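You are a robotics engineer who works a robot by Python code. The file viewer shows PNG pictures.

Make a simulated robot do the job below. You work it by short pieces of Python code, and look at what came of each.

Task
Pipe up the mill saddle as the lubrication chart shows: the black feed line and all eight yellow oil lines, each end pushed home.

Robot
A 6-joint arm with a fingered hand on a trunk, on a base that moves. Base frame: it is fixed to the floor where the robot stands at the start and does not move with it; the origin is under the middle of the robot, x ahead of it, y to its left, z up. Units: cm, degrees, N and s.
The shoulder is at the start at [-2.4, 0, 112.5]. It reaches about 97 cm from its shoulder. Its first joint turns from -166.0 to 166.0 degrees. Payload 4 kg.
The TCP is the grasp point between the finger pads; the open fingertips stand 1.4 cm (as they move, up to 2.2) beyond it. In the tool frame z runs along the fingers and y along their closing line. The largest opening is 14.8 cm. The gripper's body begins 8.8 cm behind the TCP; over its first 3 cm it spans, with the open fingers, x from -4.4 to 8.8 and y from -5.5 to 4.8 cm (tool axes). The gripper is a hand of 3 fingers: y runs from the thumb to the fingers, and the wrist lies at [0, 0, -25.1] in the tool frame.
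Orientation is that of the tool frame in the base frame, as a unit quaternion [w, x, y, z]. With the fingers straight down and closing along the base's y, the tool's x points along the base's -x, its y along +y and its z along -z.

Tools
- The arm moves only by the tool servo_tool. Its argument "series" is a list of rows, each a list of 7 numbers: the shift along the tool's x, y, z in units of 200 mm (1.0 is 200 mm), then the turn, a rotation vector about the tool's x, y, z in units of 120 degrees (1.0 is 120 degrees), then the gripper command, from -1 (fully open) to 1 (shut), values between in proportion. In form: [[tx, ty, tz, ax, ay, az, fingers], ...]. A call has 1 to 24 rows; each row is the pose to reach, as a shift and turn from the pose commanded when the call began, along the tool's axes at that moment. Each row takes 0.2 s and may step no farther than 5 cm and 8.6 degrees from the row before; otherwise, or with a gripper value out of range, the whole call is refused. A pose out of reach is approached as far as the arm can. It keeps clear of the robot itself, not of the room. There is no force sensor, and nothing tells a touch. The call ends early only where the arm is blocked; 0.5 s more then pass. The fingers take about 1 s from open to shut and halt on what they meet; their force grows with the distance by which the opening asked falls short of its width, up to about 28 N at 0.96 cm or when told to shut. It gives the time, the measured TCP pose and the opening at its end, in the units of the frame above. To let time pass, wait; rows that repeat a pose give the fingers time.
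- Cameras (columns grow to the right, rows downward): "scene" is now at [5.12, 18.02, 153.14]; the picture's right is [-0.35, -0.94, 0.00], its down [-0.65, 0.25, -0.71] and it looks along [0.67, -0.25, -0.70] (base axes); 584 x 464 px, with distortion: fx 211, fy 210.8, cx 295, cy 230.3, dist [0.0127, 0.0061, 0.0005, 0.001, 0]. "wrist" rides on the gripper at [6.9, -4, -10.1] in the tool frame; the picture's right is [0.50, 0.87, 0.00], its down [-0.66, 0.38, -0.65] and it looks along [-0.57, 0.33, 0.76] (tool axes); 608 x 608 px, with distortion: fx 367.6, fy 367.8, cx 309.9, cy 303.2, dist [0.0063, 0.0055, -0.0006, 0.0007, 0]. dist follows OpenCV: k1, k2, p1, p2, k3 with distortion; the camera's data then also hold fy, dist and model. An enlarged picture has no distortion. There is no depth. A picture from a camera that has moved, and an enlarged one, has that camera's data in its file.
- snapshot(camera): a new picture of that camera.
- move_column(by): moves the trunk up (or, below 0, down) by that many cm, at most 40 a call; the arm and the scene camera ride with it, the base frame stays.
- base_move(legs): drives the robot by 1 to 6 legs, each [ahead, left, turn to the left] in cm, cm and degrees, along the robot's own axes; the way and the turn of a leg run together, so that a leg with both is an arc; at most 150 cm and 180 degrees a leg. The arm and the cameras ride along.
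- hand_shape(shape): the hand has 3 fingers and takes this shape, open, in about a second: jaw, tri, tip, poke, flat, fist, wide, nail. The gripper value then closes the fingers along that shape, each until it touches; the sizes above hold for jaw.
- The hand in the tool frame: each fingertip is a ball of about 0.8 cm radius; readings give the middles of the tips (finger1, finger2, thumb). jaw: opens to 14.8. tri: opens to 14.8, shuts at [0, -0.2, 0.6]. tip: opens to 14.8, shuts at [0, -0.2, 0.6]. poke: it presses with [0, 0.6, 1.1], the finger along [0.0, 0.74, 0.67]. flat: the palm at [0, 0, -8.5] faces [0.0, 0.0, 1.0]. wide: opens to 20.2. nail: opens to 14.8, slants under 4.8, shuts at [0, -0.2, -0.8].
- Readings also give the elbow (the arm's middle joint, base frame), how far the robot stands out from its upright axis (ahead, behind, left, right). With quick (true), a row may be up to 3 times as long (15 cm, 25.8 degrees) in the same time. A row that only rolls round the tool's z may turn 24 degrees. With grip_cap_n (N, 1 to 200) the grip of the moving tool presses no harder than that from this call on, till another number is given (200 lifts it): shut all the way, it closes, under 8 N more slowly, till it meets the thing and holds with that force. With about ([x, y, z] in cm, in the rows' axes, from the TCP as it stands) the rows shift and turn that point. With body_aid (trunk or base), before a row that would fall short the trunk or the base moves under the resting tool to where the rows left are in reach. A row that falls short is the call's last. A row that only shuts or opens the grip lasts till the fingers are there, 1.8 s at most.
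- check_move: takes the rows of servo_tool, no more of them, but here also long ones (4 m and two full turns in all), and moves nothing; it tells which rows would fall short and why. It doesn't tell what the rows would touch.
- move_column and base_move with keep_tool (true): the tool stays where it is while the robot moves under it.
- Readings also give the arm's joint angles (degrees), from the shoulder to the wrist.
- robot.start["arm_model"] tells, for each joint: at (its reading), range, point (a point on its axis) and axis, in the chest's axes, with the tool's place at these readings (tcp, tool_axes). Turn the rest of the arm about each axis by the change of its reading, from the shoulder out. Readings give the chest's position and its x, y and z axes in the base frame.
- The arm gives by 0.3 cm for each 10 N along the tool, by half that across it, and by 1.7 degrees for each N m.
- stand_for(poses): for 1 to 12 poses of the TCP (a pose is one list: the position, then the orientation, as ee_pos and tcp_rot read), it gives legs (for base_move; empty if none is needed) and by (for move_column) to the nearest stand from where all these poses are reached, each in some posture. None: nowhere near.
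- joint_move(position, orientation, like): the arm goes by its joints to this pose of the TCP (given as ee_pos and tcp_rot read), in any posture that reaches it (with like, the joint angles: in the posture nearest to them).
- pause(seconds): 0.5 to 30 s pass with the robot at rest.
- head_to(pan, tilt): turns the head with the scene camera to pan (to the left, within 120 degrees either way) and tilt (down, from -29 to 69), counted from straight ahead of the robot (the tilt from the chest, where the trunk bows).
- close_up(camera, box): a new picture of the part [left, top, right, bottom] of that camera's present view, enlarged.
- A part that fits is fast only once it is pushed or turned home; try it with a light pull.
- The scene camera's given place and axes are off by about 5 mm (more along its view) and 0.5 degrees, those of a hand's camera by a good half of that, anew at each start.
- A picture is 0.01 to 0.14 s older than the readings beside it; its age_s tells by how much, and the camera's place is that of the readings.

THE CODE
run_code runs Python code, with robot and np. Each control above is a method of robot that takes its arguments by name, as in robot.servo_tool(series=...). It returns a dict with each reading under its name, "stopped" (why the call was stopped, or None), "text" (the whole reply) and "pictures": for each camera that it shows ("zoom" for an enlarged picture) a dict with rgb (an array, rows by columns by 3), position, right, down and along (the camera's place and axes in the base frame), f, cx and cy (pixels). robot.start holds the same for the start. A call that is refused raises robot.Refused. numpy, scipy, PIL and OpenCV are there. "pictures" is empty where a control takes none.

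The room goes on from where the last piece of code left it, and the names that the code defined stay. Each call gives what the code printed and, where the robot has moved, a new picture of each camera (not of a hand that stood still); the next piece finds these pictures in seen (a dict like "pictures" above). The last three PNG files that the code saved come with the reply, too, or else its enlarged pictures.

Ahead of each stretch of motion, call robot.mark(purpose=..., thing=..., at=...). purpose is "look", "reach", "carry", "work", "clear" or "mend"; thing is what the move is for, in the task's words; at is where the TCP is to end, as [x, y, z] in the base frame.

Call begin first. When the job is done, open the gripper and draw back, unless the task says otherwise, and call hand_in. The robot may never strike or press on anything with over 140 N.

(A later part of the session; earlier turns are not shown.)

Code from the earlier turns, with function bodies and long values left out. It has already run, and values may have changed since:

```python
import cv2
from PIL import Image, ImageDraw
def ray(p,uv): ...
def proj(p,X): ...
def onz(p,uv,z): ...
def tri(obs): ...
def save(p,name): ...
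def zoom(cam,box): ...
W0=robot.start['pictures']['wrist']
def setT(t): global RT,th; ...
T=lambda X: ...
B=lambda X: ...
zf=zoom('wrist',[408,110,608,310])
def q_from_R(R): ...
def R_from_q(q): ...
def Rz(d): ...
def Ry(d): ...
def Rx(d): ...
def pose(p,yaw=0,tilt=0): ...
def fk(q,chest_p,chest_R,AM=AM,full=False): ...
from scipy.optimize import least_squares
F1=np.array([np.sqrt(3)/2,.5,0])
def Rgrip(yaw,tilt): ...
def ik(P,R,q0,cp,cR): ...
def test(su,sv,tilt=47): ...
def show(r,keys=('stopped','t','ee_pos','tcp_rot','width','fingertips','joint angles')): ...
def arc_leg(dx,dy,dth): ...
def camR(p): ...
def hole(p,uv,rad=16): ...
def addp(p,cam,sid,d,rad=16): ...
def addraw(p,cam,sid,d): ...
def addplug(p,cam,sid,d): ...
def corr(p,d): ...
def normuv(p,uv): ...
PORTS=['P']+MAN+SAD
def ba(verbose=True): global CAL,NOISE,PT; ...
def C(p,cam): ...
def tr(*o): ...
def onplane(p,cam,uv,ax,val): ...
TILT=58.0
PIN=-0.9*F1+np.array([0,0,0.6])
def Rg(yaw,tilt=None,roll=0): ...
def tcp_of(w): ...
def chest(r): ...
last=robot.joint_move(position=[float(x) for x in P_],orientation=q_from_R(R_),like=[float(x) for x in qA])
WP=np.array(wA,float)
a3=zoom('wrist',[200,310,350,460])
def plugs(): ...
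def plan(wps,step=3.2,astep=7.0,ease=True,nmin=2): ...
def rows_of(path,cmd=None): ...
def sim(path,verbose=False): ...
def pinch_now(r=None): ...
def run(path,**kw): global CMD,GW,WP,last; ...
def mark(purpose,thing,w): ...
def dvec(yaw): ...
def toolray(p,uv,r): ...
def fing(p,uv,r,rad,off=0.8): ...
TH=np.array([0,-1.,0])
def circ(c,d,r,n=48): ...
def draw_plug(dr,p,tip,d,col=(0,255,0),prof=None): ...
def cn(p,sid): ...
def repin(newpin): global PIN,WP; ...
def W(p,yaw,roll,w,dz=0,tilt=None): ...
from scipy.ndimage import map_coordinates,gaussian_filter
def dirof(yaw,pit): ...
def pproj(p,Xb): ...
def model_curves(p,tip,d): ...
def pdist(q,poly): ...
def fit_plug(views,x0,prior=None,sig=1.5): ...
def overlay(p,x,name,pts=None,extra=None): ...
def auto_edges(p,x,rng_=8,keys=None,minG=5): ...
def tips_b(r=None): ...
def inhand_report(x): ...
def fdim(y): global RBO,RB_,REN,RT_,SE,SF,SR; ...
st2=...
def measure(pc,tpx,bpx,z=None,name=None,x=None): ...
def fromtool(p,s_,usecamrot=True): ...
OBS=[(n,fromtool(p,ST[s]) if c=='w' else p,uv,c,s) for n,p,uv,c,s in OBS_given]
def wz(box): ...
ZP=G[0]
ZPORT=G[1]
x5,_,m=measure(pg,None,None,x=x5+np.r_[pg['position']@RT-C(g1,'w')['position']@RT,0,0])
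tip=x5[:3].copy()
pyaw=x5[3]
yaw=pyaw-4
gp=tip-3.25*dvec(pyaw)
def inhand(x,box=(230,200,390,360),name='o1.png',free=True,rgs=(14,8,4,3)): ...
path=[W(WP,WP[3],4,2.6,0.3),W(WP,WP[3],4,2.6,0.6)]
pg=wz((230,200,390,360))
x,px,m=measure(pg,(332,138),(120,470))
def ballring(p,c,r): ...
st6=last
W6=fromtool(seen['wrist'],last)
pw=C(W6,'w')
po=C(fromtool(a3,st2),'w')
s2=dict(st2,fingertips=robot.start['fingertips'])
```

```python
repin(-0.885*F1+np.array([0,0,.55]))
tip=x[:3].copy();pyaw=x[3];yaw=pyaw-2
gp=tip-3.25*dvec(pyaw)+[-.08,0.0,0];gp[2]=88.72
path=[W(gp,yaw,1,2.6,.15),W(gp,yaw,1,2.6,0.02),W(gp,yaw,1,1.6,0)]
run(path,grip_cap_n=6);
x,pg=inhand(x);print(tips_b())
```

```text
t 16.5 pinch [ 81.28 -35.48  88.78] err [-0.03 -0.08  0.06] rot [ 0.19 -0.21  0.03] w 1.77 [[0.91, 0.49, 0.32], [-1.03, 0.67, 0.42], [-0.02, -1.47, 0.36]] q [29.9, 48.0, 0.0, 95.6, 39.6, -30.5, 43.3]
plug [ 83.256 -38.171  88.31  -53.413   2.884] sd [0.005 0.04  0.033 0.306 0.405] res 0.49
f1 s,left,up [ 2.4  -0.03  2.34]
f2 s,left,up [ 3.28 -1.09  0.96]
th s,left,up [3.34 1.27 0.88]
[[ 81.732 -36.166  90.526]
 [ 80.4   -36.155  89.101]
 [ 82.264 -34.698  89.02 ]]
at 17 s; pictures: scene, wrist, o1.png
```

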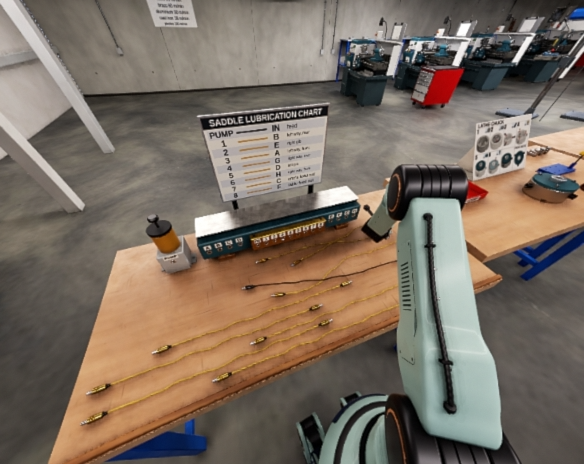

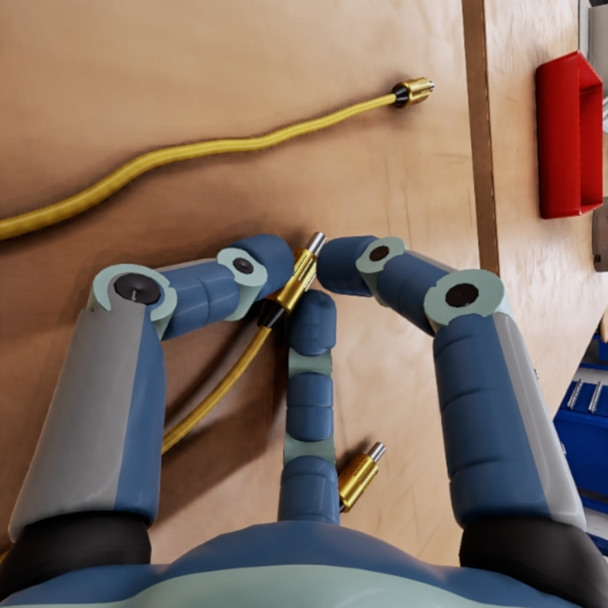

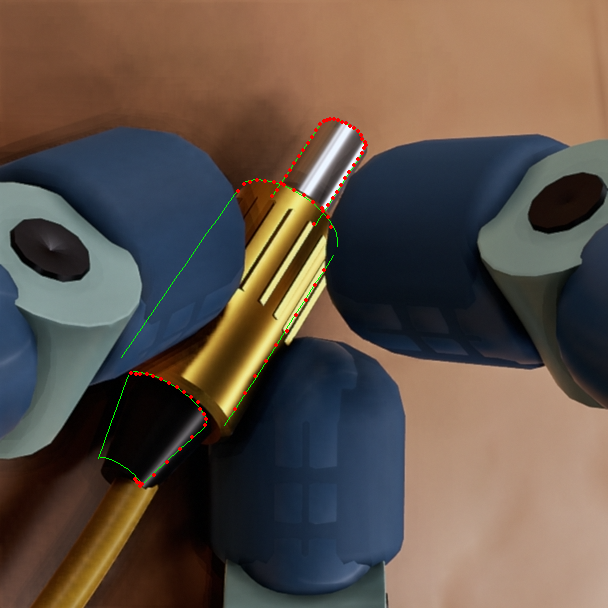

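```python
xg=x.copy()
path=[W(WP,WP[3],1,1.6,.4),W(WP,WP[3],1,1.6,1.2)]
mark('carry','yellow oil line, right plug',path[-1])
run(path);
x,pg=inhand(xg+[0,0,1.2,0,0]);print(tips_b())
```

```text
t 17.5 pinch [ 81.28 -35.28  89.94] err [-0.02  0.12  0.02] rot [ 0.19 -0.21  0.03] w 1.48 [[1.07, 0.66, 0.55], [-1.17, 0.83, 0.43], [0.02, -1.49, 0.46]] q [30.0, 46.3, 0.0, 96.3, 40.4, -29.8, 42.3]
plug [ 83.183 -37.855  89.707 -55.649   0.327] sd [0.    0.032 0.026 0.203 0.31 ] res 0.68
f1 s,left,up [ 2.05 -0.19  2.06]
f2 s,left,up [ 3.15 -1.42  0.53]
th s,left,up [3.19 1.18 0.46]
[[ 81.858 -36.258  91.752]
 [ 80.228 -36.055  90.216]
 [ 82.357 -34.552  90.148]]
at 18 s; pictures: scene, wrist, o1.png
```

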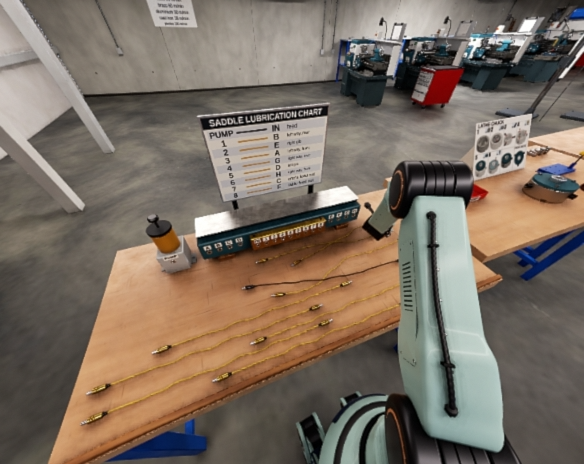

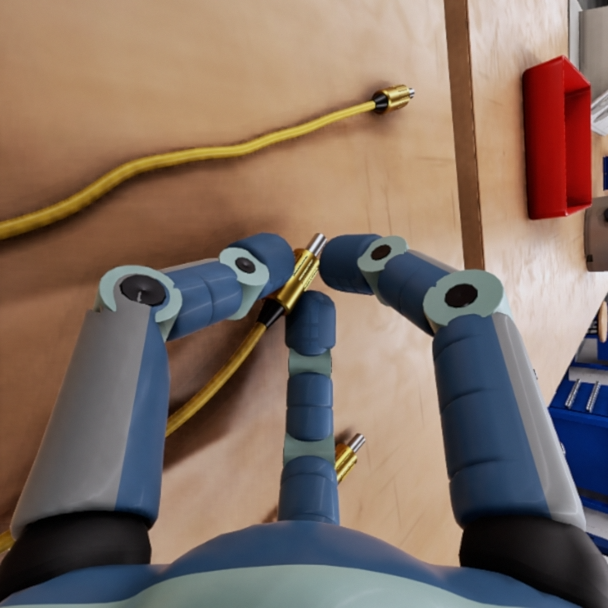

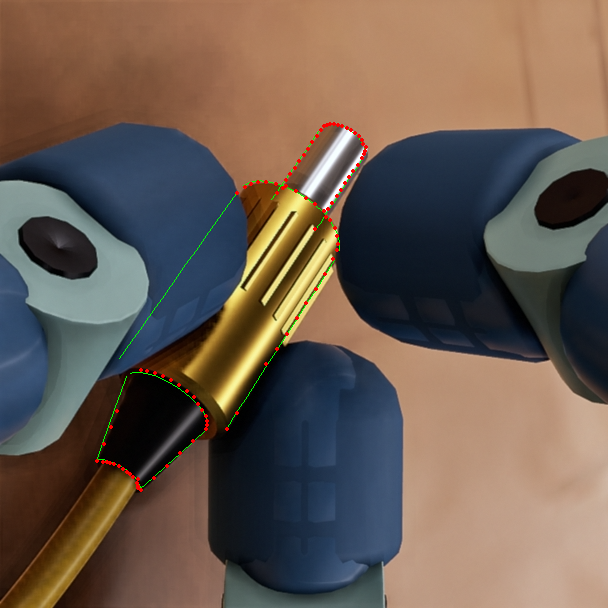

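```python
for n in PORTS: print(n,PT[n])
plugs()
def hand_rel(x):
    """plug tip and axis in the tool frame, from its bench pose"""
    Pf,Rf=fk(last['joint angles'],*chest(last));P=.6*np.array(last['ee_pos'])+.4*Pf;R=R_from_q(last['tcp_rot'])
    return R.T@(B(x[:3])-P),R.T@B(dirof(x[3],x[4]))
def plug_at(rel,w=None):
    if w is None:
        Pf,Rf=fk(last['joint angles'],*chest(last));P=.6*np.array(last['ee_pos'])+.4*Pf;R=R_from_q(last['tcp_rot'])
    else: P,R=tcp_of(w)
    d=T(R@rel[1]);return np.r_[T(P+R@rel[0]),np.degrees(np.arctan2(d[1],d[0])),np.degrees(np.arcsin(d[2]))]
rel=hand_rel(x);print(rel)
wE=np.array([82.3,PT['E'][1],ZPORT+.3,0,TILT,0,1.6]);print(plug_at(rel,wE))
p=plan([[79.5,-32,94,-48,TILT,0,1.6],[78.5,-19,95,-15,TILT,0,1.6],wE]);print(sim(p))
mark('carry','yellow oil line, plug for port E',wE)
run(p);
```

```text
P [87.862 49.677 93.427]
IN [84.781 20.353 93.417]
1 [84.751 17.134 93.417]
2 [84.721 13.915 93.418]
3 [84.691 10.696 93.419]
4 [84.661  7.479 93.419]
5 [84.632  4.262 93.42 ]
6 [84.602  1.046 93.419]
7 [84.572 -2.169 93.419]
8 [84.542 -5.384 93.419]
A [87.758 37.72  93.421]
B [87.723 33.998 93.421]
C [87.689 30.277 93.421]
D [87.655 26.557 93.421]
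E [ 87.3   -11.6    93.421]
F [ 87.266 -15.336  93.421]
G [ 87.231 -19.072  93.421]
H [ 87.196 -22.81   93.421]
L1l [82.3  23.21 88.34] len 4.75 yaw 89.0
L1r [ 82.6  -37.95  88.33] len 4.84 yaw -67.1
L2l [75.08 10.85 88.35] len 4.76 yaw 104.4
L2r [ 90.77 -49.92  88.32] len 4.86 yaw -75.5
Kl [72.26 29.88 88.34] len 4.85 yaw 80.0
Kr [ 62.25 -31.96  88.34] len 4.84 yaw -98.0
L3l [66.11 21.11 88.34] len 4.71 yaw 76.4
L3r [ 72.13 -40.08  88.35] len 4.88 yaw -81.8
L4l [61.5  56.06 88.35] len 4.77 yaw 89.9
L4r [61.21 -6.69 88.34] len 4.74 yaw -90.0
L5l [57.72 69.45 88.34] len 4.85 yaw 89.5
L5r [57.14  6.62 88.36] len 4.76 yaw -90.3
L6l [54.07 30.83 88.34] len 4.82 yaw 89.9
L6r [ 54.36 -32.02  88.35] len 4.83 yaw -89.7
L7l [52.   68.81 88.34] len 4.85 yaw 89.7
L7r [51.69  5.96 88.35] len 4.81 yaw -90.9
L8l [49.02 41.51 88.35] len 4.79 yaw 89.5
L8r [ 48.38 -21.3   88.35] len 4.79 yaw -91.4
(array([0.542, 0.175, 3.402]), array([0.464, 0.266, 0.845]))
[ 85.483 -11.481  93.433   0.093   0.367]
{'n': 11, 'err': np.float64(0.0), 'maxstep': np.float64(13.0), 'j6': (-42, -29), 'j4': 123, 'end': array([ 28.,  33.,   0., 119., -40., -42.,  79.])}
t 20.2 pinch [ 82.27 -11.61  93.86] err [-0.03 -0.01  0.14] rot [-0.13  0.05  0.11] w 1.48 [[1.37, 0.79, 0.64], [-1.32, 0.75, 0.6], [0.03, -1.63, 0.58]] q [28.4, 33.2, 0.0, 118.7, -40.4, -42.2, 79.5]
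at 20 s; pictures: scene, wrist
```

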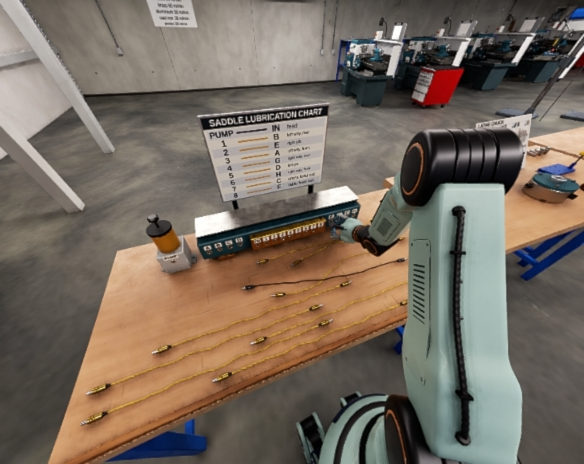

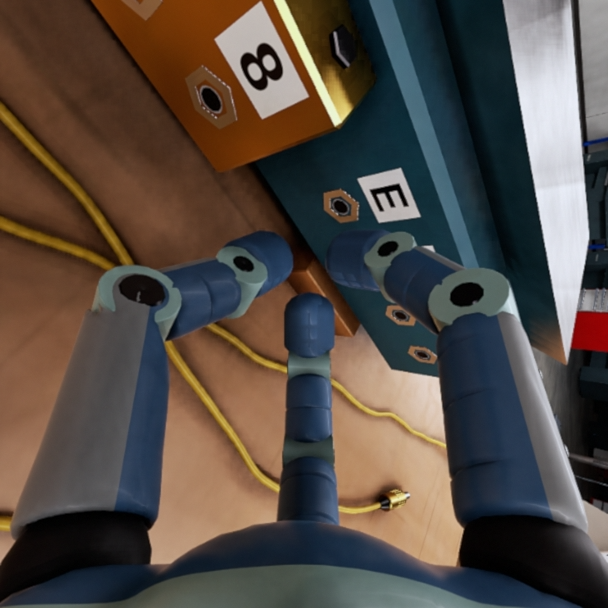

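```python
st7=last
def wraw(box): return fromtool(zoom('wrist',box),last)
def hole2(p,uv,rad):
    """centre of the dark disc by an ellipse fit"""
    g=gaussian_filter(np.asarray(p['rgb']).astype(float).max(2),.7);u,v=int(uv[0]),int(uv[1])
    c=g[v-2:v+3,u-2:u+3].mean();P=[]
    for a in np.linspace(0,2*np.pi,60,endpoint=False):
        s=np.arange(0,rad,.25);pr=map_coordinates(g,[v+s*np.sin(a),u+s*np.cos(a)],order=1);i=np.argmax(pr>c+22)
        if i>0: P.append([u+s[i]*np.cos(a),v+s[i]*np.sin(a)])
    P=np.array(P,np.float32);e=cv2.fitEllipse(P);return np.array(e[0]),e[1]
def port_obs(n,sid,add=True,half=50):
    pw=C(fromtool(seen['wrist'] if seen.get('wrist') else W0,last),'w');uv=proj(pw,B(PT[n]))
    box=np.array([uv[0]-half,uv[1]-half,uv[0]+half,uv[1]+half]).round();box[[0,2]]+=max(0,-box[0])+min(0,608-box[2]);box[[1,3]]+=max(0,-box[1])+min(0,608-box[3])
    p=wraw(box);pr=pproj(C(p,'w'),PT[n])[0];c,ax=hole2(p,pr,90);print(n,'pred',pr.round(1),'seen',c.round(1),np.round(ax,1))
    if add: OBS.append((n,p,c,'w',sid))
    return p,c
for n in('8','E','H'): port_obs(n,7)
d1=wraw([350,450,450,550]);d2=zoom('scene',[300,185,400,265])
```

```text
8 pred [302.8 301.3] seen [295.1 244.1] [ 86.6 149.2]
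E pred [307.1 304.2] seen [318.9 278.2] [66.9 96.2]
H pred [302.4 301. ] seen [317.9 290.1] [34.9 74.7]
at 20 s; pictures: 081_zoom.png, 082_zoom.png, 083_zoom.png
```

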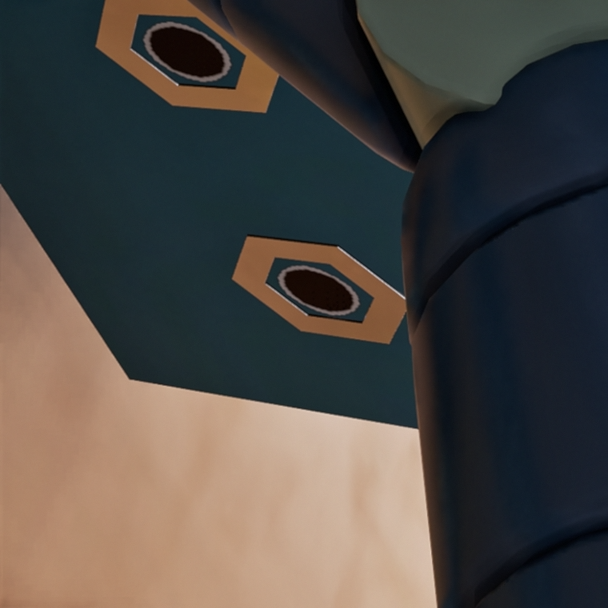

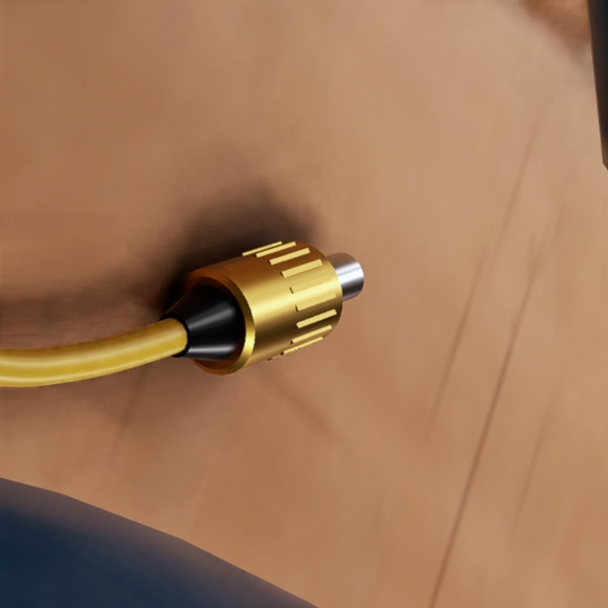

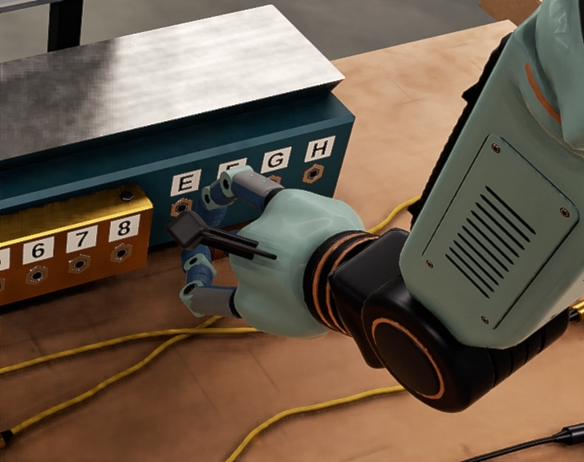

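```python
for i in range(-3,0):
    n,p,c,cam,sid=OBS[i];c2_,ax=hole2(p,c,90);print(n,c,c2_,ax);OBS[i]=(n,p,c2_,cam,sid)
c,ax=hole2(OBS[-1][1],(187,53),90);print(c,ax);OBS.append(('G',OBS[-1][1],c,'w',7))
G=ba();ZP,ZPORT=G[:2]
for k,v in NOISE.items(): print(k,v)
for n in PORTS: print(n,PT[n])
x,px,m=measure(C(d1,'w'),(347,275),(176,336),name='o1.png');print(x,m)
```

```text
8 [295.145 244.056] [292.17  239.105] (88.080322265625, 161.4931182861328)
E [318.919 278.186] [318.906 278.111] (66.92400360107422, 96.5693359375)
H [317.9   290.092] [318.168 290.056] (32.425010681152344, 71.87613677978516)
[186.576  51.529] (40.83306884765625, 77.47154998779297)
w [ 0.076 -0.286 -0.29  -0.186 -0.123 -0.183] [0.087 0.076 0.149 0.095 0.09  0.107]
s [ 0.219  0.087 -0.002  0.098  0.491  0.105] [0.154 0.136 0.19  0.091 0.101 0.118]
g [88.585 93.725  0.01 ] [0.165 0.168 0.003]
rms px 0.5319281761834574
outliers []
('s', 0) [ 0.004 -0.017  0.021  0.002  0.009  0.008]
('s', 1) [-0.     0.018 -0.021 -0.001 -0.003 -0.006]
('w', 0) [ 0.007 -0.013  0.025  0.013  0.    -0.006]
('w', 1) [ 0.004  0.018 -0.019 -0.042  0.023 -0.012]
('w', 2) [-0.053 -0.029 -0.078  0.014 -0.025 -0.036]
('w', 3) [ 0.058 -0.016  0.034 -0.002  0.021 -0.019]
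('w', 5) [ 0.033 -0.018 -0.062  0.032  0.024  0.044]
('w', 7) [-0.048  0.053  0.095 -0.023 -0.052  0.023]
P [87.739 49.68  93.729]
IN [84.635 20.409 93.722]
1 [84.604 17.198 93.723]
2 [84.572 13.987 93.724]
3 [84.541 10.776 93.725]
4 [84.509  7.567 93.726]
5 [84.478  4.36  93.726]
6 [84.446  1.155 93.725]
7 [84.414 -2.049 93.725]
8 [84.382 -5.251 93.724]
A [87.622 37.74  93.725]
B [87.586 34.026 93.725]
C [87.549 30.312 93.726]
D [87.513 26.598 93.726]
E [ 87.136 -11.522  93.724]
F [ 87.101 -15.243  93.725]
G [ 87.066 -18.964  93.726]
H [ 87.029 -22.687  93.727]
[ 82.102 -37.976  88.799 -60.83    0.086] 0.4697044634320495
at 20 s; pictures: o1.png
```

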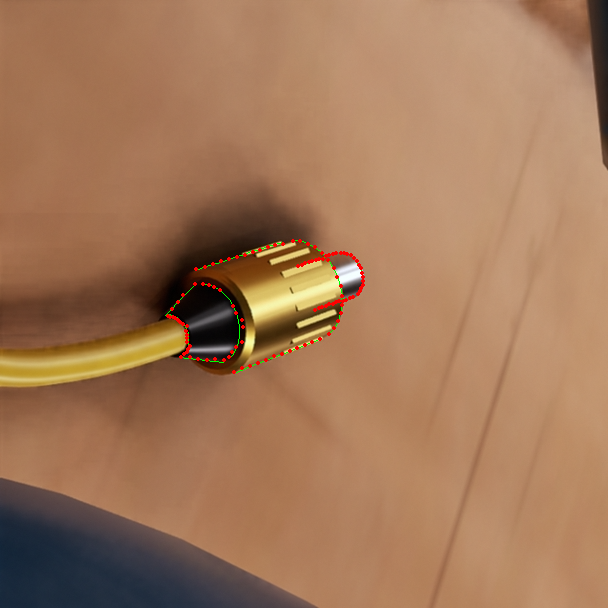

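```python
def fit_on_table(pc,x,name=None,z=None):
    z=z or ZP;x=np.array(x,float)
    for rg in(7,4,3):
        e=auto_edges(pc,x,rg);x,sd,res=fit_plug([(pc,e)],x,lambda x:[(x[2]-z)/.002,x[4]/.02])
    if name: overlay(pc,x,name,e)
    return x,round(np.abs(res).mean(),2)
t=T(onz(C(d1,'w'),px[0],ZP));b=T(onz(C(d1,'w'),px[1],ZP));xp=np.r_[t,np.degrees(np.arctan2(*(t-b)[[1,0]])),0];print(xp)
APIN=3.3;ZG=88.72
gp=xp[:3]-APIN*dvec(xp[3]);yaw=xp[3]-1
wpre=W([gp[0],gp[1],ZG+1.2],yaw,1,3.0)
p=plan([[79,-17,94.5,-13,TILT,0,2.4],[79,-31,93,-50,TILT,1,3.0],wpre]);print(sim(p))
mark('mend','yellow oil line, right plug',W([gp[0],gp[1],ZG],yaw,1,3))
run(p);
BOX=(230,200,390,360)
pg=wz(BOX);overlay(pg,xp,'o1.png')
```

```text
[ 82.193 -38.456  88.585 -60.894   0.   ]
{'n': 11, 'err': np.float64(0.0), 'maxstep': np.float64(13.1), 'j6': (-42, -32), 'j4': 123, 'end': array([ 28.,  47.,   0.,  95.,  54., -32.,  34.])}
t 22.8 pinch [ 80.43 -35.49  89.88] err [-0.16  0.08 -0.04] rot [ 0.25 -0.05 -0.12] w 2.85 [[1.96, 1.21, 0.64], [-2.0, 1.07, 0.6], [0.03, -2.29, 0.61]] q [28.3, 46.9, 0.0, 95.0, 53.6, -32.1, 34.7]
at 23 s; pictures: scene, wrist, o1.png
```

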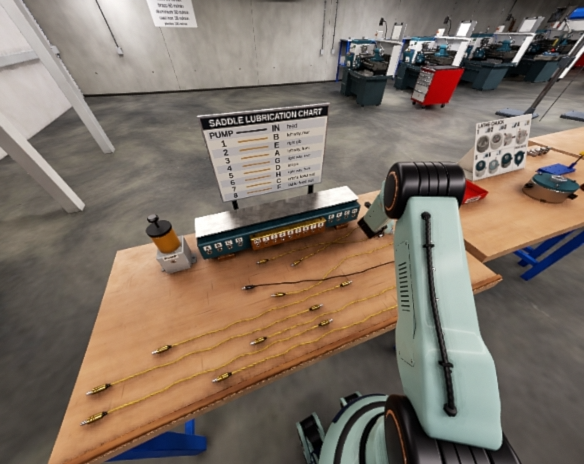

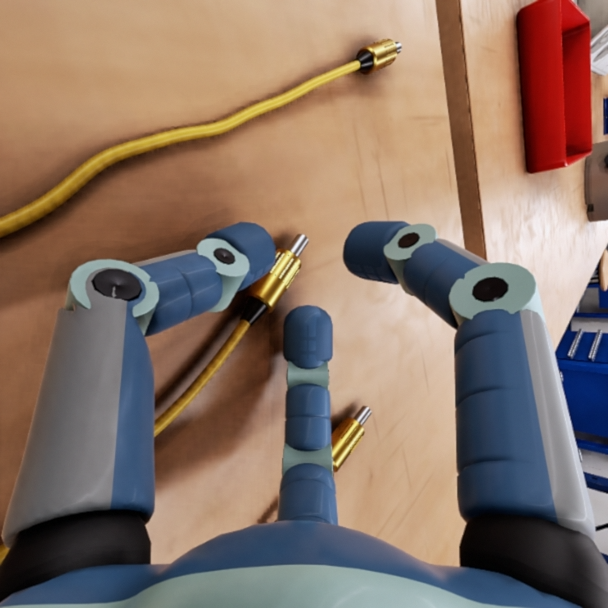

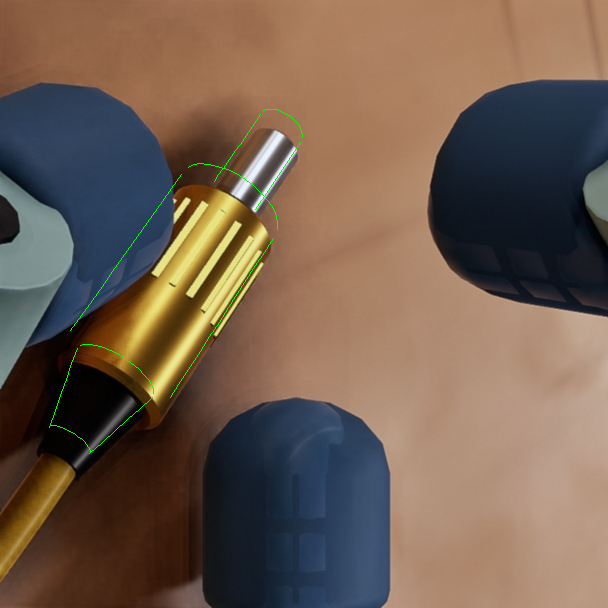

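```python
def coarse(p,x,px=48,rot=10):
    """image-plane search (shift and turn) of the model outline; returns the pose refitted to it"""
    img=gaussian_filter(np.asarray(p['rgb']).astype(float),(1.5,1.5,0))
    gy,gx=np.gradient(img,axis=(0,1));cs=model_curves(p,np.array(x[:3]),dirof(x[3],x[4]))
    U={k:pproj(p,c) for k,c in cs.items()};pts=[];nr=[];wt=[]
    for k,uv in U.items():
        t=np.gradient(uv,axis=0);t/=np.linalg.norm(t,axis=1)[:,None];pts.append(uv);nr.append(np.c_[-t[:,1],t[:,0]]);wt.append(np.full(len(uv),{'end':1.5,'rear':1.5,'front':1.0,'cord':.7}.get(k,.7)))
    pts=np.vstack(pts);nr=np.vstack(nr);wt=np.concatenate(wt);c=pts.mean(0);H,Wd=img.shape[:2]
    d=dirof(x[3],x[4]);bo=pproj(p,x[:3]-np.outer(np.linspace(4.15,4.5,4),d));ti=pproj(p,x[:3]-np.outer(np.linspace(.3,.7,4),d))
    V=img.max(2);Sat=(V-img.min(2))/(V+1)
    sh=np.array([(a,b) for a in range(-px,px+1,2) for b in range(-px,px+1,2)],float);best=(-1e9,)
    for a in np.radians(np.arange(-rot,rot+.1,2)):
        Rm=np.array([[np.cos(a),-np.sin(a)],[np.sin(a),np.cos(a)]]);n=nr@Rm.T
        def at(q):
            Q=((q-c)@Rm.T+c)[None]+sh[:,None];return np.clip(Q[...,1].round().astype(int),0,H-1),np.clip(Q[...,0].round().astype(int),0,Wd-1)
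        i,j=at(pts);g=np.linalg.norm(gx[i,j]*n[None,:,0:1]+gy[i,j]*n[None,:,1:2],axis=2)
        sc=(np.minimum(g,14)*wt).sum(1)/wt.sum();i,j=at(bo);sc-=np.minimum(V[i,j],90).mean(1)/40
        k=np.argmax(sc)
        if sc[k]>best[0]: best=(sc[k],Rm,sh[k])
    return {k:list((uv-c)@best[1].T+c+best[2])[::2] for k,uv in U.items()}
def find_table(pc,x,name='o1.png',px=48,rot=10):
    x=np.array(x,float);x[2]=ZP;x[4]=0
    x,_,_=fit_plug([(pc,coarse(pc,x,px,rot))],x,lambda x:[(x[2]-ZP)/.002,x[4]/.02])
    x,m=fit_on_table(pc,x,name);xf,sd,_=fit_plug([(pc,auto_edges(pc,x,3))],x,lambda x:[x[4]/.02]);print('plug',x.round(2),'res',m,'size-z',xf[2].round(2));return x
xp=find_table(pg,xp)
```

```text
plug [ 82.02 -38.25  88.59 -60.91  -0.  ] res 0.7 size-z 88.61
at 23 s; pictures: o1.png
```

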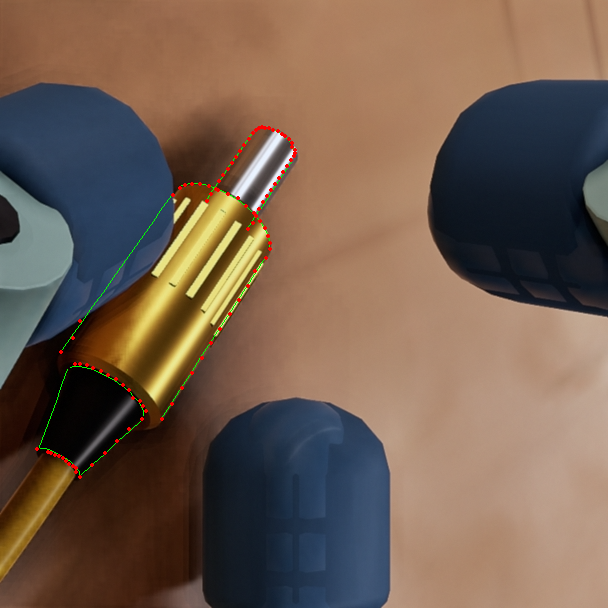

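```python
def fused():
    Pf,Rf=fk(last['joint angles'],*chest(last));return .6*np.array(last['ee_pos'])+.4*Pf,R_from_q(last['tcp_rot'])
def off():
    P,R=fused();return T(P+R@PIN)-WP[:3]
WH=0.8;CAP=7
def grasp(xp,roll=1,dyaw=-1,dz=.2,apin=None,lift=None):
    o=off();gp=xp[:3]-(apin or APIN)*dvec(xp[3])+[0,0,dz]-o;yaw=xp[3]+dyaw
    h=max(WP[2]-gp[2],.5)
    path=[W(gp,yaw,roll,2.9,.55*h),W(gp,yaw,roll,2.4,.15),W(gp,yaw,roll,1.9,0),W(gp,yaw,roll,WH,0)]
    if lift: path+=[W(gp,yaw,roll,WH,.3),W(gp,yaw,roll,WH,lift)]
    run(path,grip_cap_n=CAP);return gp
gp=grasp(xp)
def inhand(x,box=BOX,name='o1.png',px=30,rot=10):
    pg=wz(box);x=np.array(x,float);x0=x.copy()
    x,_,_=fit_plug([(pg,coarse(pg,x,px,rot))],x,lambda y:[(y[2]-x0[2])/.02,(y[4]-x0[4])/.5])
    for rg in (7,4,3):
        e=auto_edges(pg,x,rg);x,sd,res=fit_plug([(pg,e)],x,lambda y:[(y[2]-x0[2])/(.05 if rg>5 else 1),(y[4]-x0[4])/(1. if rg>5 else 20)])
    print('plug',x.round(2),'res',round(np.abs(res).mean(),2));inhand_report(x);overlay(pg,x,name,e);return x,pg
x,pg=inhand(xp);print(tips_b())
```

```text
t 24.3 pinch [ 80.62 -35.58  88.88] err [ 0.07 -0.1   0.04] rot [ 0.09 -0.21  0.05] w 1.7 [[0.9, 0.53, 0.35], [-1.07, 0.7, 0.37], [0.05, -1.38, 0.42]] q [28.2, 48.2, 0.0, 94.4, 52.6, -32.6, 35.9]
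plug [ 82.09 -38.65  88.39 -62.45   3.46] res 0.52
f1 s,left,up [2.41 0.08 2.38]
f2 s,left,up [ 3.33 -1.03  1.03]
th s,left,up [3.35 1.33 0.99]
[[ 80.977 -36.351  90.62 ]
 [ 79.608 -36.129  89.211]
 [ 81.694 -35.019  89.175]]
at 24 s; pictures: scene, wrist, o1.png
```

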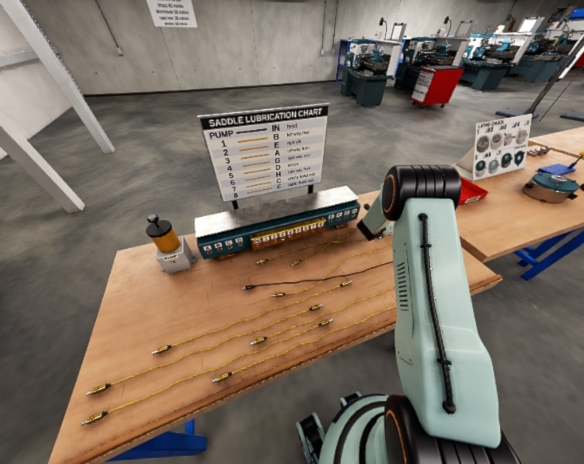

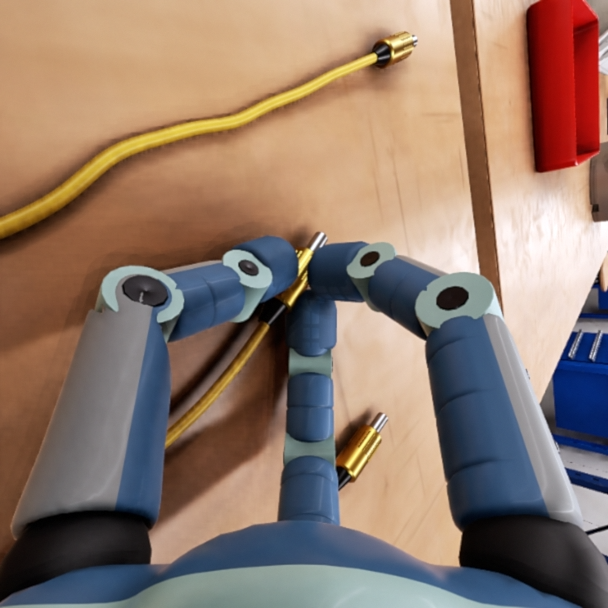

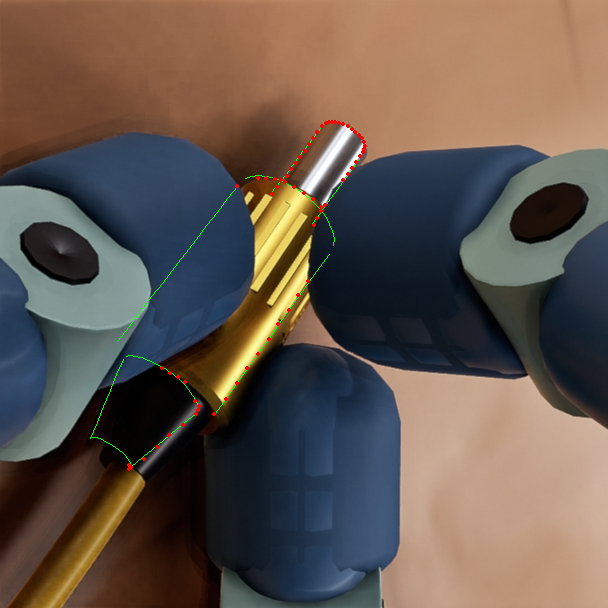

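```python
def tone(p): return 255*(np.asarray(p['rgb']).astype(float)/255+.02)**.5
def auto_edges(p,x,rng_=8,keys=None,minG=2.5):
    raw=gaussian_filter(np.asarray(p['rgb']).astype(float),(1.5,1.5,0));img=gaussian_filter(tone(p),(1.0,1.0,0));pts={}
    R_,G_,B_=raw[...,0],raw[...,1],raw[...,2]
    blue=((B_>R_+12)&(B_>1.45*R_)&(B_>G_+5))|((G_>R_+8)&(G_>=B_-3)&(R_>35)&(B_>.6*G_)&(B_>R_))
    for k,c in model_curves(p,np.array(x[:3]),dirof(x[3],x[4])).items():
        if keys and k not in keys: continue
        uv=pproj(p,c);tg=np.gradient(uv,axis=0);tg/=np.linalg.norm(tg,axis=1)[:,None];l=[]
        for q,t in zip(uv,tg):
            n=np.array([-t[1],t[0]]);s=np.arange(-rng_-1,rng_+1.1,.5)
            P=q+s[:,None,None]*n+np.arange(-2,3)[None,:,None]*t
            if P.min()<1 or P[...,0].max()>img.shape[1]-2 or P[...,1].max()>img.shape[0]-2: continue
            if blue[P[...,1].round().astype(int),P[...,0].round().astype(int)].mean()>(.62 if k in('tipL','tipR','end') else .1): continue
            pr=np.stack([map_coordinates(img[...,ch],[P[...,1],P[...,0]],order=1).mean(1) for ch in range(3)],1)
            g=np.linalg.norm(np.gradient(pr,.5,axis=0),axis=1);gw=np.sqrt(g)*np.exp(-.5*(s/(rng_*1.3))**2);i=np.argmax(gw)
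            if g[i]>minG and 1<i<len(s)-2 and g[i]>=g[i-1] and g[i]>=g[i+1]: l.append(q+s[i]*n)
        if l: pts[k]=l
    return pts
def edge_score(p,G=None):
    img=gaussian_filter(tone(p),(1.3,1.3,0));gy,gx=np.gradient(img,axis=(0,1));H,Wd=img.shape[:2]
    WT={'end':1.5,'rear':1.5,'front':1.0,'cord':1.0,'bootL':1.5,'bootR':1.5}
    def sc(x):
        U=[];N=[];w=[]
        for k,c in model_curves(p,np.array(x[:3]),dirof(x[3],x[4])).items():
            uv=pproj(p,c);t=np.gradient(uv,axis=0);t/=np.linalg.norm(t,axis=1)[:,None];U.append(uv);N.append(np.c_[-t[:,1],t[:,0]]);w.append(np.full(len(uv),WT.get(k,.7)))
        U=np.vstack(U);N=np.vstack(N);w=np.concatenate(w);i=np.clip(U[:,1].round().astype(int),0,H-1);j=np.clip(U[:,0].round().astype(int),0,Wd-1)
        return (np.minimum(np.linalg.norm(gx[i,j]*N[:,:1]+gy[i,j]*N[:,1:],axis=1),12)*w).sum()/w.sum()
    return sc
def fit_free(pg,x0,px=30,rot=10,dzs=(-.3,0,.3),sz=1.,sp=20.):
    sc=edge_score(pg);o=T(pg['position']);best=None
    for dz in dzs:
        x=np.array(x0,float);d=dirof(x[3],x[4]);m=x[:3]-2.4*d;x[:3]+=(m-o)*dz/(m-o)[2];x1=x.copy()
        x,_,_=fit_plug([(pg,coarse(pg,x,px,rot))],x,lambda y:[(y[2]-x1[2])/.02,(y[4]-x1[4])/.5])
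        for rg in (9,5,3):
            e=auto_edges(pg,x,rg);x,sd,res=fit_plug([(pg,e)],x,lambda y:[(y[2]-x0[2])/sz,(y[4]-x0[4])/(min(3.,sp) if rg>5 else sp)])
        s=sc(x)
        if best is None or s>best[0]: best=(s,x,e,np.abs(res).mean())
    return best
def inhand(x,box=BOX,name='o1.png',px=30,rot=10,pic=None):
    pg=pic or wz(box);s,x,e,m=fit_free(pg,x,px,rot)
    print('plug',x.round(2),'score',round(s,1),'res',round(m,2));inhand_report(x);overlay(pg,x,name,e);return x,pg
x,pg=inhand(xp,pic=pg)
```

```text
plug [ 82.12 -38.39  88.59 -61.79  -0.07] score 6.9 res 0.47
f1 s,left,up [ 2.34 -0.05  2.02]
f2 s,left,up [ 3.18 -1.15  0.61]
th s,left,up [3.17 1.22 0.58]
at 24 s; pictures: o1.png
```

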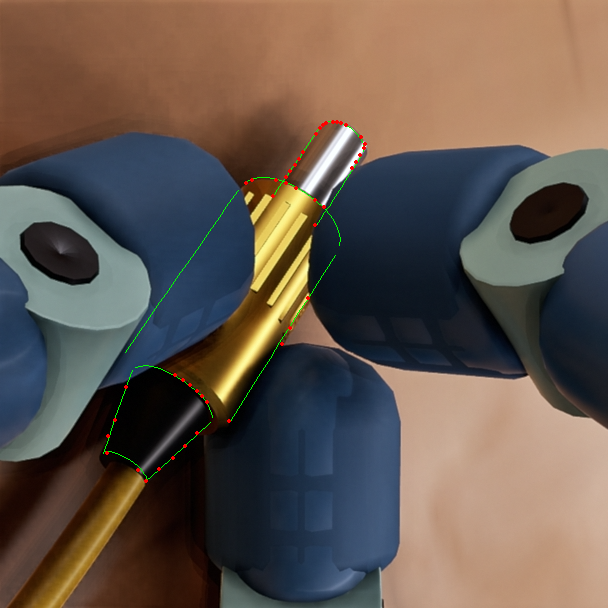

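```python
rel0=hand_rel(x);pg0=pg
path=[W(WP,WP[3],1,WH,.4),W(WP,WP[3],1,WH,1.0),W(WP,WP[3],1,WH,1.5)]
mark('carry','yellow oil line, plug for port E',wE)
run(path);
x,pg=inhand(plug_at(rel0));rel=hand_rel(x);print(rel0,rel)
Image.fromarray((.5*pg0['rgb']+.5*pg['rgb']).astype(np.uint8)).save('o2.png')
```

```text
t 25.6 pinch [ 80.58 -35.35  90.24] err [ 0.03  0.13 -0.1 ] rot [ 0.09 -0.21  0.05] w 1.2 [[0.47, 0.28, 0.17], [-0.97, 0.69, 0.5], [0.0, -1.26, 0.55]] q [28.2, 46.4, 0.0, 95.2, 53.9, -32.0, 34.4]
plug [ 82.18 -38.2   90.01 -59.82   1.18] score 7.8 res 0.42
f1 s,left,up [ 2.81 -0.    1.7 ]
f2 s,left,up [ 3.14 -1.04  0.63]
th s,left,up [3.09 1.13 0.53]
(array([0.483, 0.332, 3.441]), array([0.458, 0.263, 0.849])) (array([0.592, 0.284, 3.465]), array([0.491, 0.242, 0.837]))
at 26 s; pictures: scene, wrist, o1.png, o2.png
```

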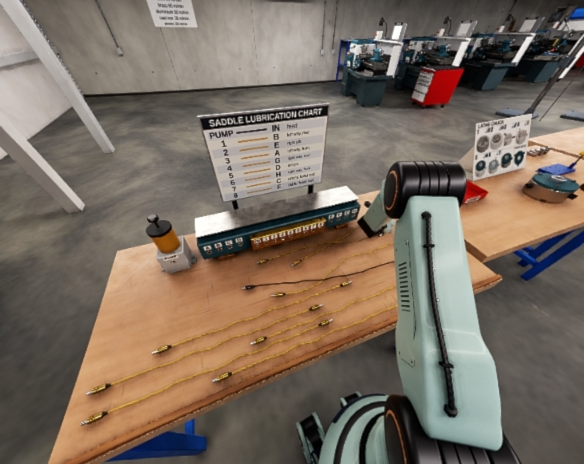

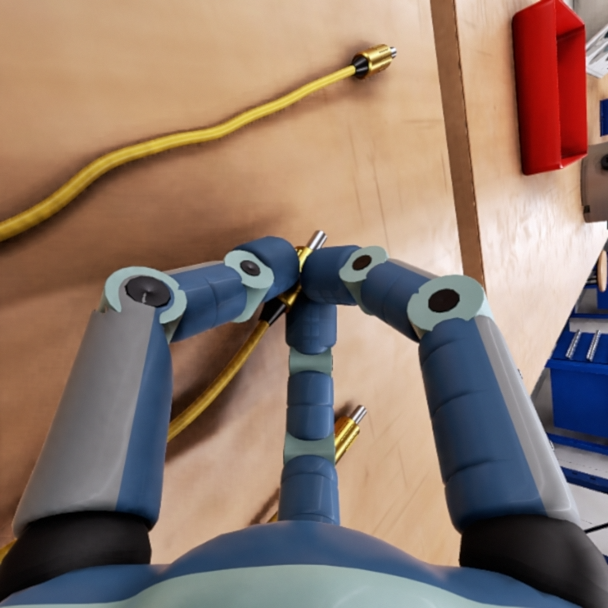

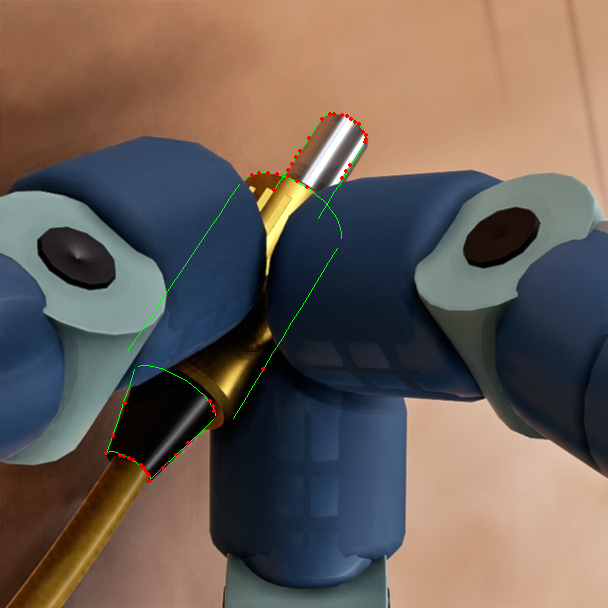

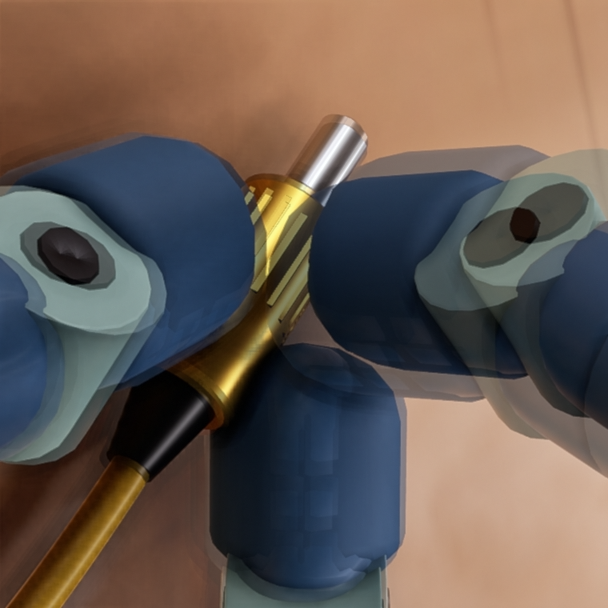

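```python
def hand_for(rel,tip,roll=0,w0=None,pitch=0.,yawp=-0.5,width=None):
    """hand waypoint that puts the held plug's tip at tip, pointing into the ports"""
    def f(y):
        x=plug_at(rel,[y[0],y[1],y[2],y[3],y[4],roll]);return np.r_[x[:3]-tip,(x[3]-yawp)/10,(x[4]-pitch)/10]
    y=least_squares(f,np.r_[np.array(tip)-[3.2,0,0],0,TILT]).x;return np.r_[y,roll,WH if width is None else width]
wE=hand_for(rel,PT['E']-[1.0,0,0]);print(wE)
p=plan([[79,-32,93.5,-52,TILT,0,WH],[78.5,-19,94.8,-16,TILT,0,WH],wE],step=2.8,astep=6);print(sim(p))
run(p);
BOXP=(235,175,395,335)
x,pg=inhand(plug_at(rel),box=BOXP);print(hand_rel(x))
```

```text
[ 82.855 -11.425  94.027  -2.57   56.878   0.      0.8  ]
{'n': 13, 'err': np.float64(0.0), 'maxstep': np.float64(11.5), 'j6': (-41, -31), 'j4': 123, 'end': array([ 27.,  32.,   0., 118., -36., -39.,  79.])}
t 28.6 pinch [ 82.94 -11.41  94.01] err [ 0.09  0.02 -0.02] rot [-0.27  0.06  0.07] w 0.65 [[1.0, 0.65, 0.48], [-1.03, 0.59, 0.64], [0.0, -1.24, 0.57]] q [26.2, 32.2, 0.0, 118.4, -35.8, -38.7, 78.7]
plug [ 86.12 -10.78  94.29   2.67  -7.06] score 2.6 res 0.23
f1 s,left,up [ 2.3  -0.63  1.22]
f2 s,left,up [ 3.03 -1.52 -0.46]
th s,left,up [ 2.91  0.58 -0.43]
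(array([ 1.257, -0.06 ,  3.038]), array([0.425, 0.141, 0.894]))
at 29 s; pictures: scene, wrist, o1.png
```

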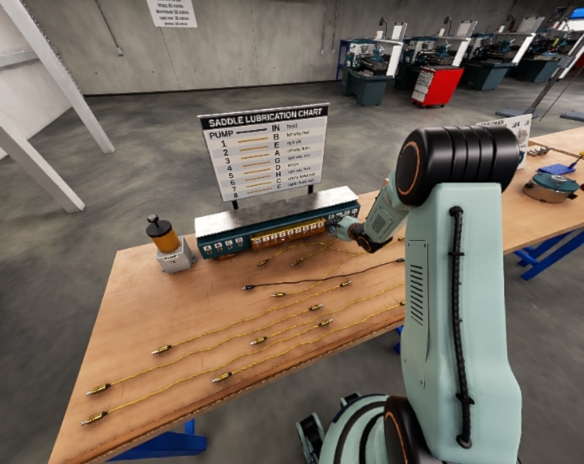

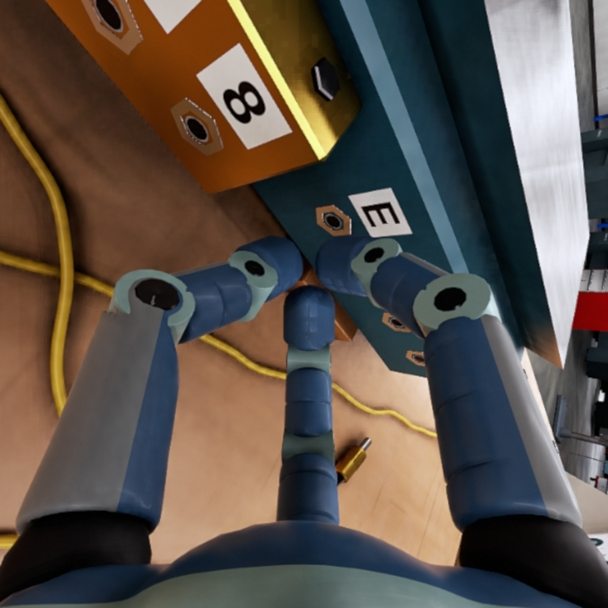

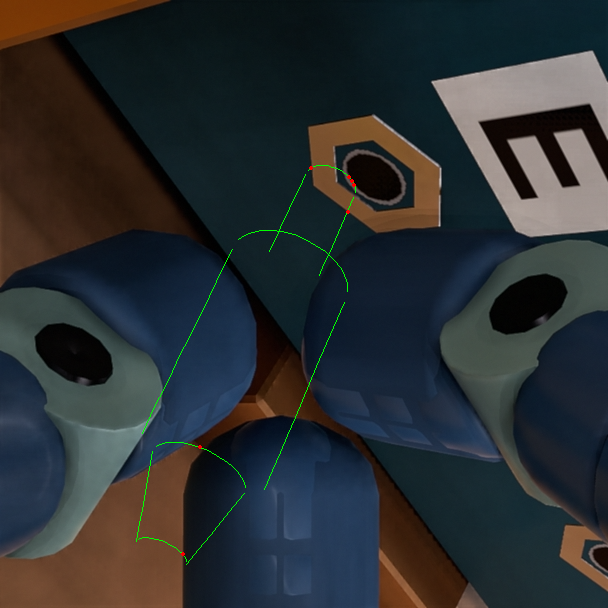

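```python
st8=last
for n in('8','E'): 
    p,c=port_obs(n,8);c2_,ax=hole2(p,c,90);OBS[-1]=(n,p,c2_,'w',8)
G=ba();ZP,ZPORT=G[:2];print(NOISE[('w',8)],NOISE[('w',7)],PT['E'])
d1=wz([300,410,400,510]);overlay(d1,None,'o1.png');d2=zoom('scene',[285,205,375,277]);save(d2,'o2.png')
```

```text
8 pred [304.1 304.1] seen [313.  304.8] [ 77.9 159.2]
E pred [305.9 302.4] seen [311.1 302. ] [60.3 96.5]
w [ 0.061 -0.295 -0.272 -0.194 -0.129 -0.172] [0.08  0.068 0.141 0.094 0.089 0.105]
s [0.226 0.085 0.022 0.099 0.489 0.119] [0.152 0.134 0.179 0.09  0.101 0.114]
g [88.564 93.705  0.01 ] [0.156 0.16  0.003]
rms px 0.5294836933621179
outliers []
[-0.022  0.005 -0.007 -0.002 -0.007 -0.002] [-0.034  0.052  0.108 -0.024 -0.047  0.025] [ 87.154 -11.533  93.703]
at 30 s; pictures: o1.png, o2.png
```

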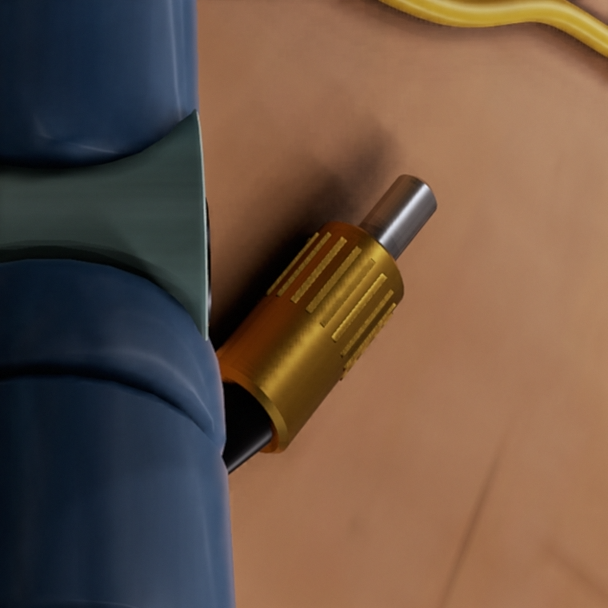

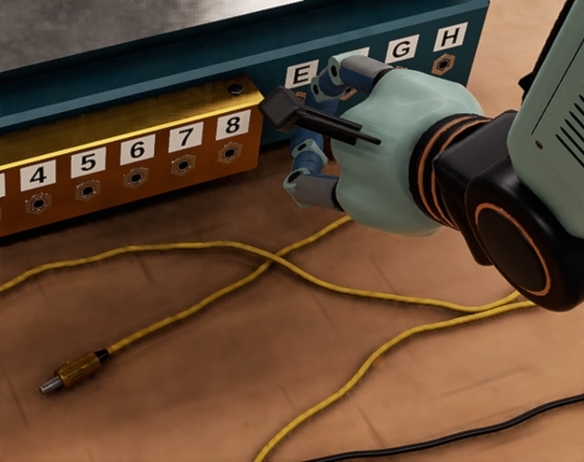

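```python
x,px,m=measure(d1,(420,193),(210,462),name='o1.png');print(x,m);xp=find_table(d1,x,px=6,rot=2)
sc=C(d2,'s')
print([T(onz(sc,uv,88.15)).round(1)[:2] for uv in[(0,290),(135,248),(230,245),(275,260),(330,287),(470,308),(517,295)]])
```

```text
[ 82.906 -29.654  88.442 -25.399  -0.01 ] 0.40390481476634976
plug [ 82.85 -29.48  88.56 -26.6   -0.  ] res 0.39 size-z 88.6
[array([83.4, 10.6]), array([83.6,  1.3]), array([81.7, -4.5]), array([79.5, -6.7]), array([76.2, -8.9]), array([ 71.6, -16.1]), array([ 71.5, -19.5])]
at 30 s; pictures: o1.png
```

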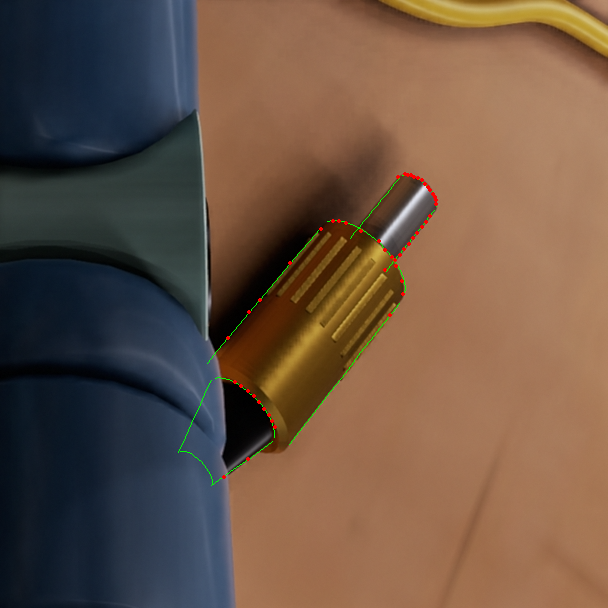

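```python
gp=xp[:3]-APIN*dvec(xp[3]);yaw=xp[3]
mark('mend','yellow oil line, right plug',W([gp[0],gp[1],88.8],yaw,0,3))
run(plan([[79,-17,94.3,-10,TILT,0,5],[77.5,-26.5,94.3,yaw,TILT,0,12]]))
last=robot.hand_shape(shape='nail');GW=14.8;print(last['fingertips'],last['width'])
run(plan([[78.7,-27.4,93.2,yaw,TILT,0,5],[gp[0],gp[1],91.2,yaw,TILT,0,2.6]]))
pg=wz((170,170,450,450));overlay(pg,xp,'o1.png',extra=[ballring(pg,c,.8) for c in tips_b()])
```

```text
t 31.5 pinch [ 77.55 -26.53  94.32] err [ 0.05 -0.03  0.02] rot [-0.24  0.07  0.09] w 10.94 [[5.78, 3.34, 0.57], [-5.71, 3.34, 0.66], [-0.07, -6.7, 0.59]] q [36.1, 33.7, 0.0, 117.2, -17.4, -36.5, 72.9]
[[7.11, 3.99, 0.42], [-7.05, 4.1, 0.56], [0.05, -8.26, 0.63]] 14.38
t 34.7 pinch [ 79.99 -28.18  91.17] err [ 0.08 -0.17 -0.03] rot [-0.24  0.07  0.09] w 6.51 [[2.94, 1.73, -0.48], [-2.83, 1.68, -0.46], [0.0, -4.56, 0.51]] q [35.5, 40.0, 0.0, 110.6, -16.6, -36.2, 72.5]
at 35 s; pictures: scene, wrist, o1.png
```

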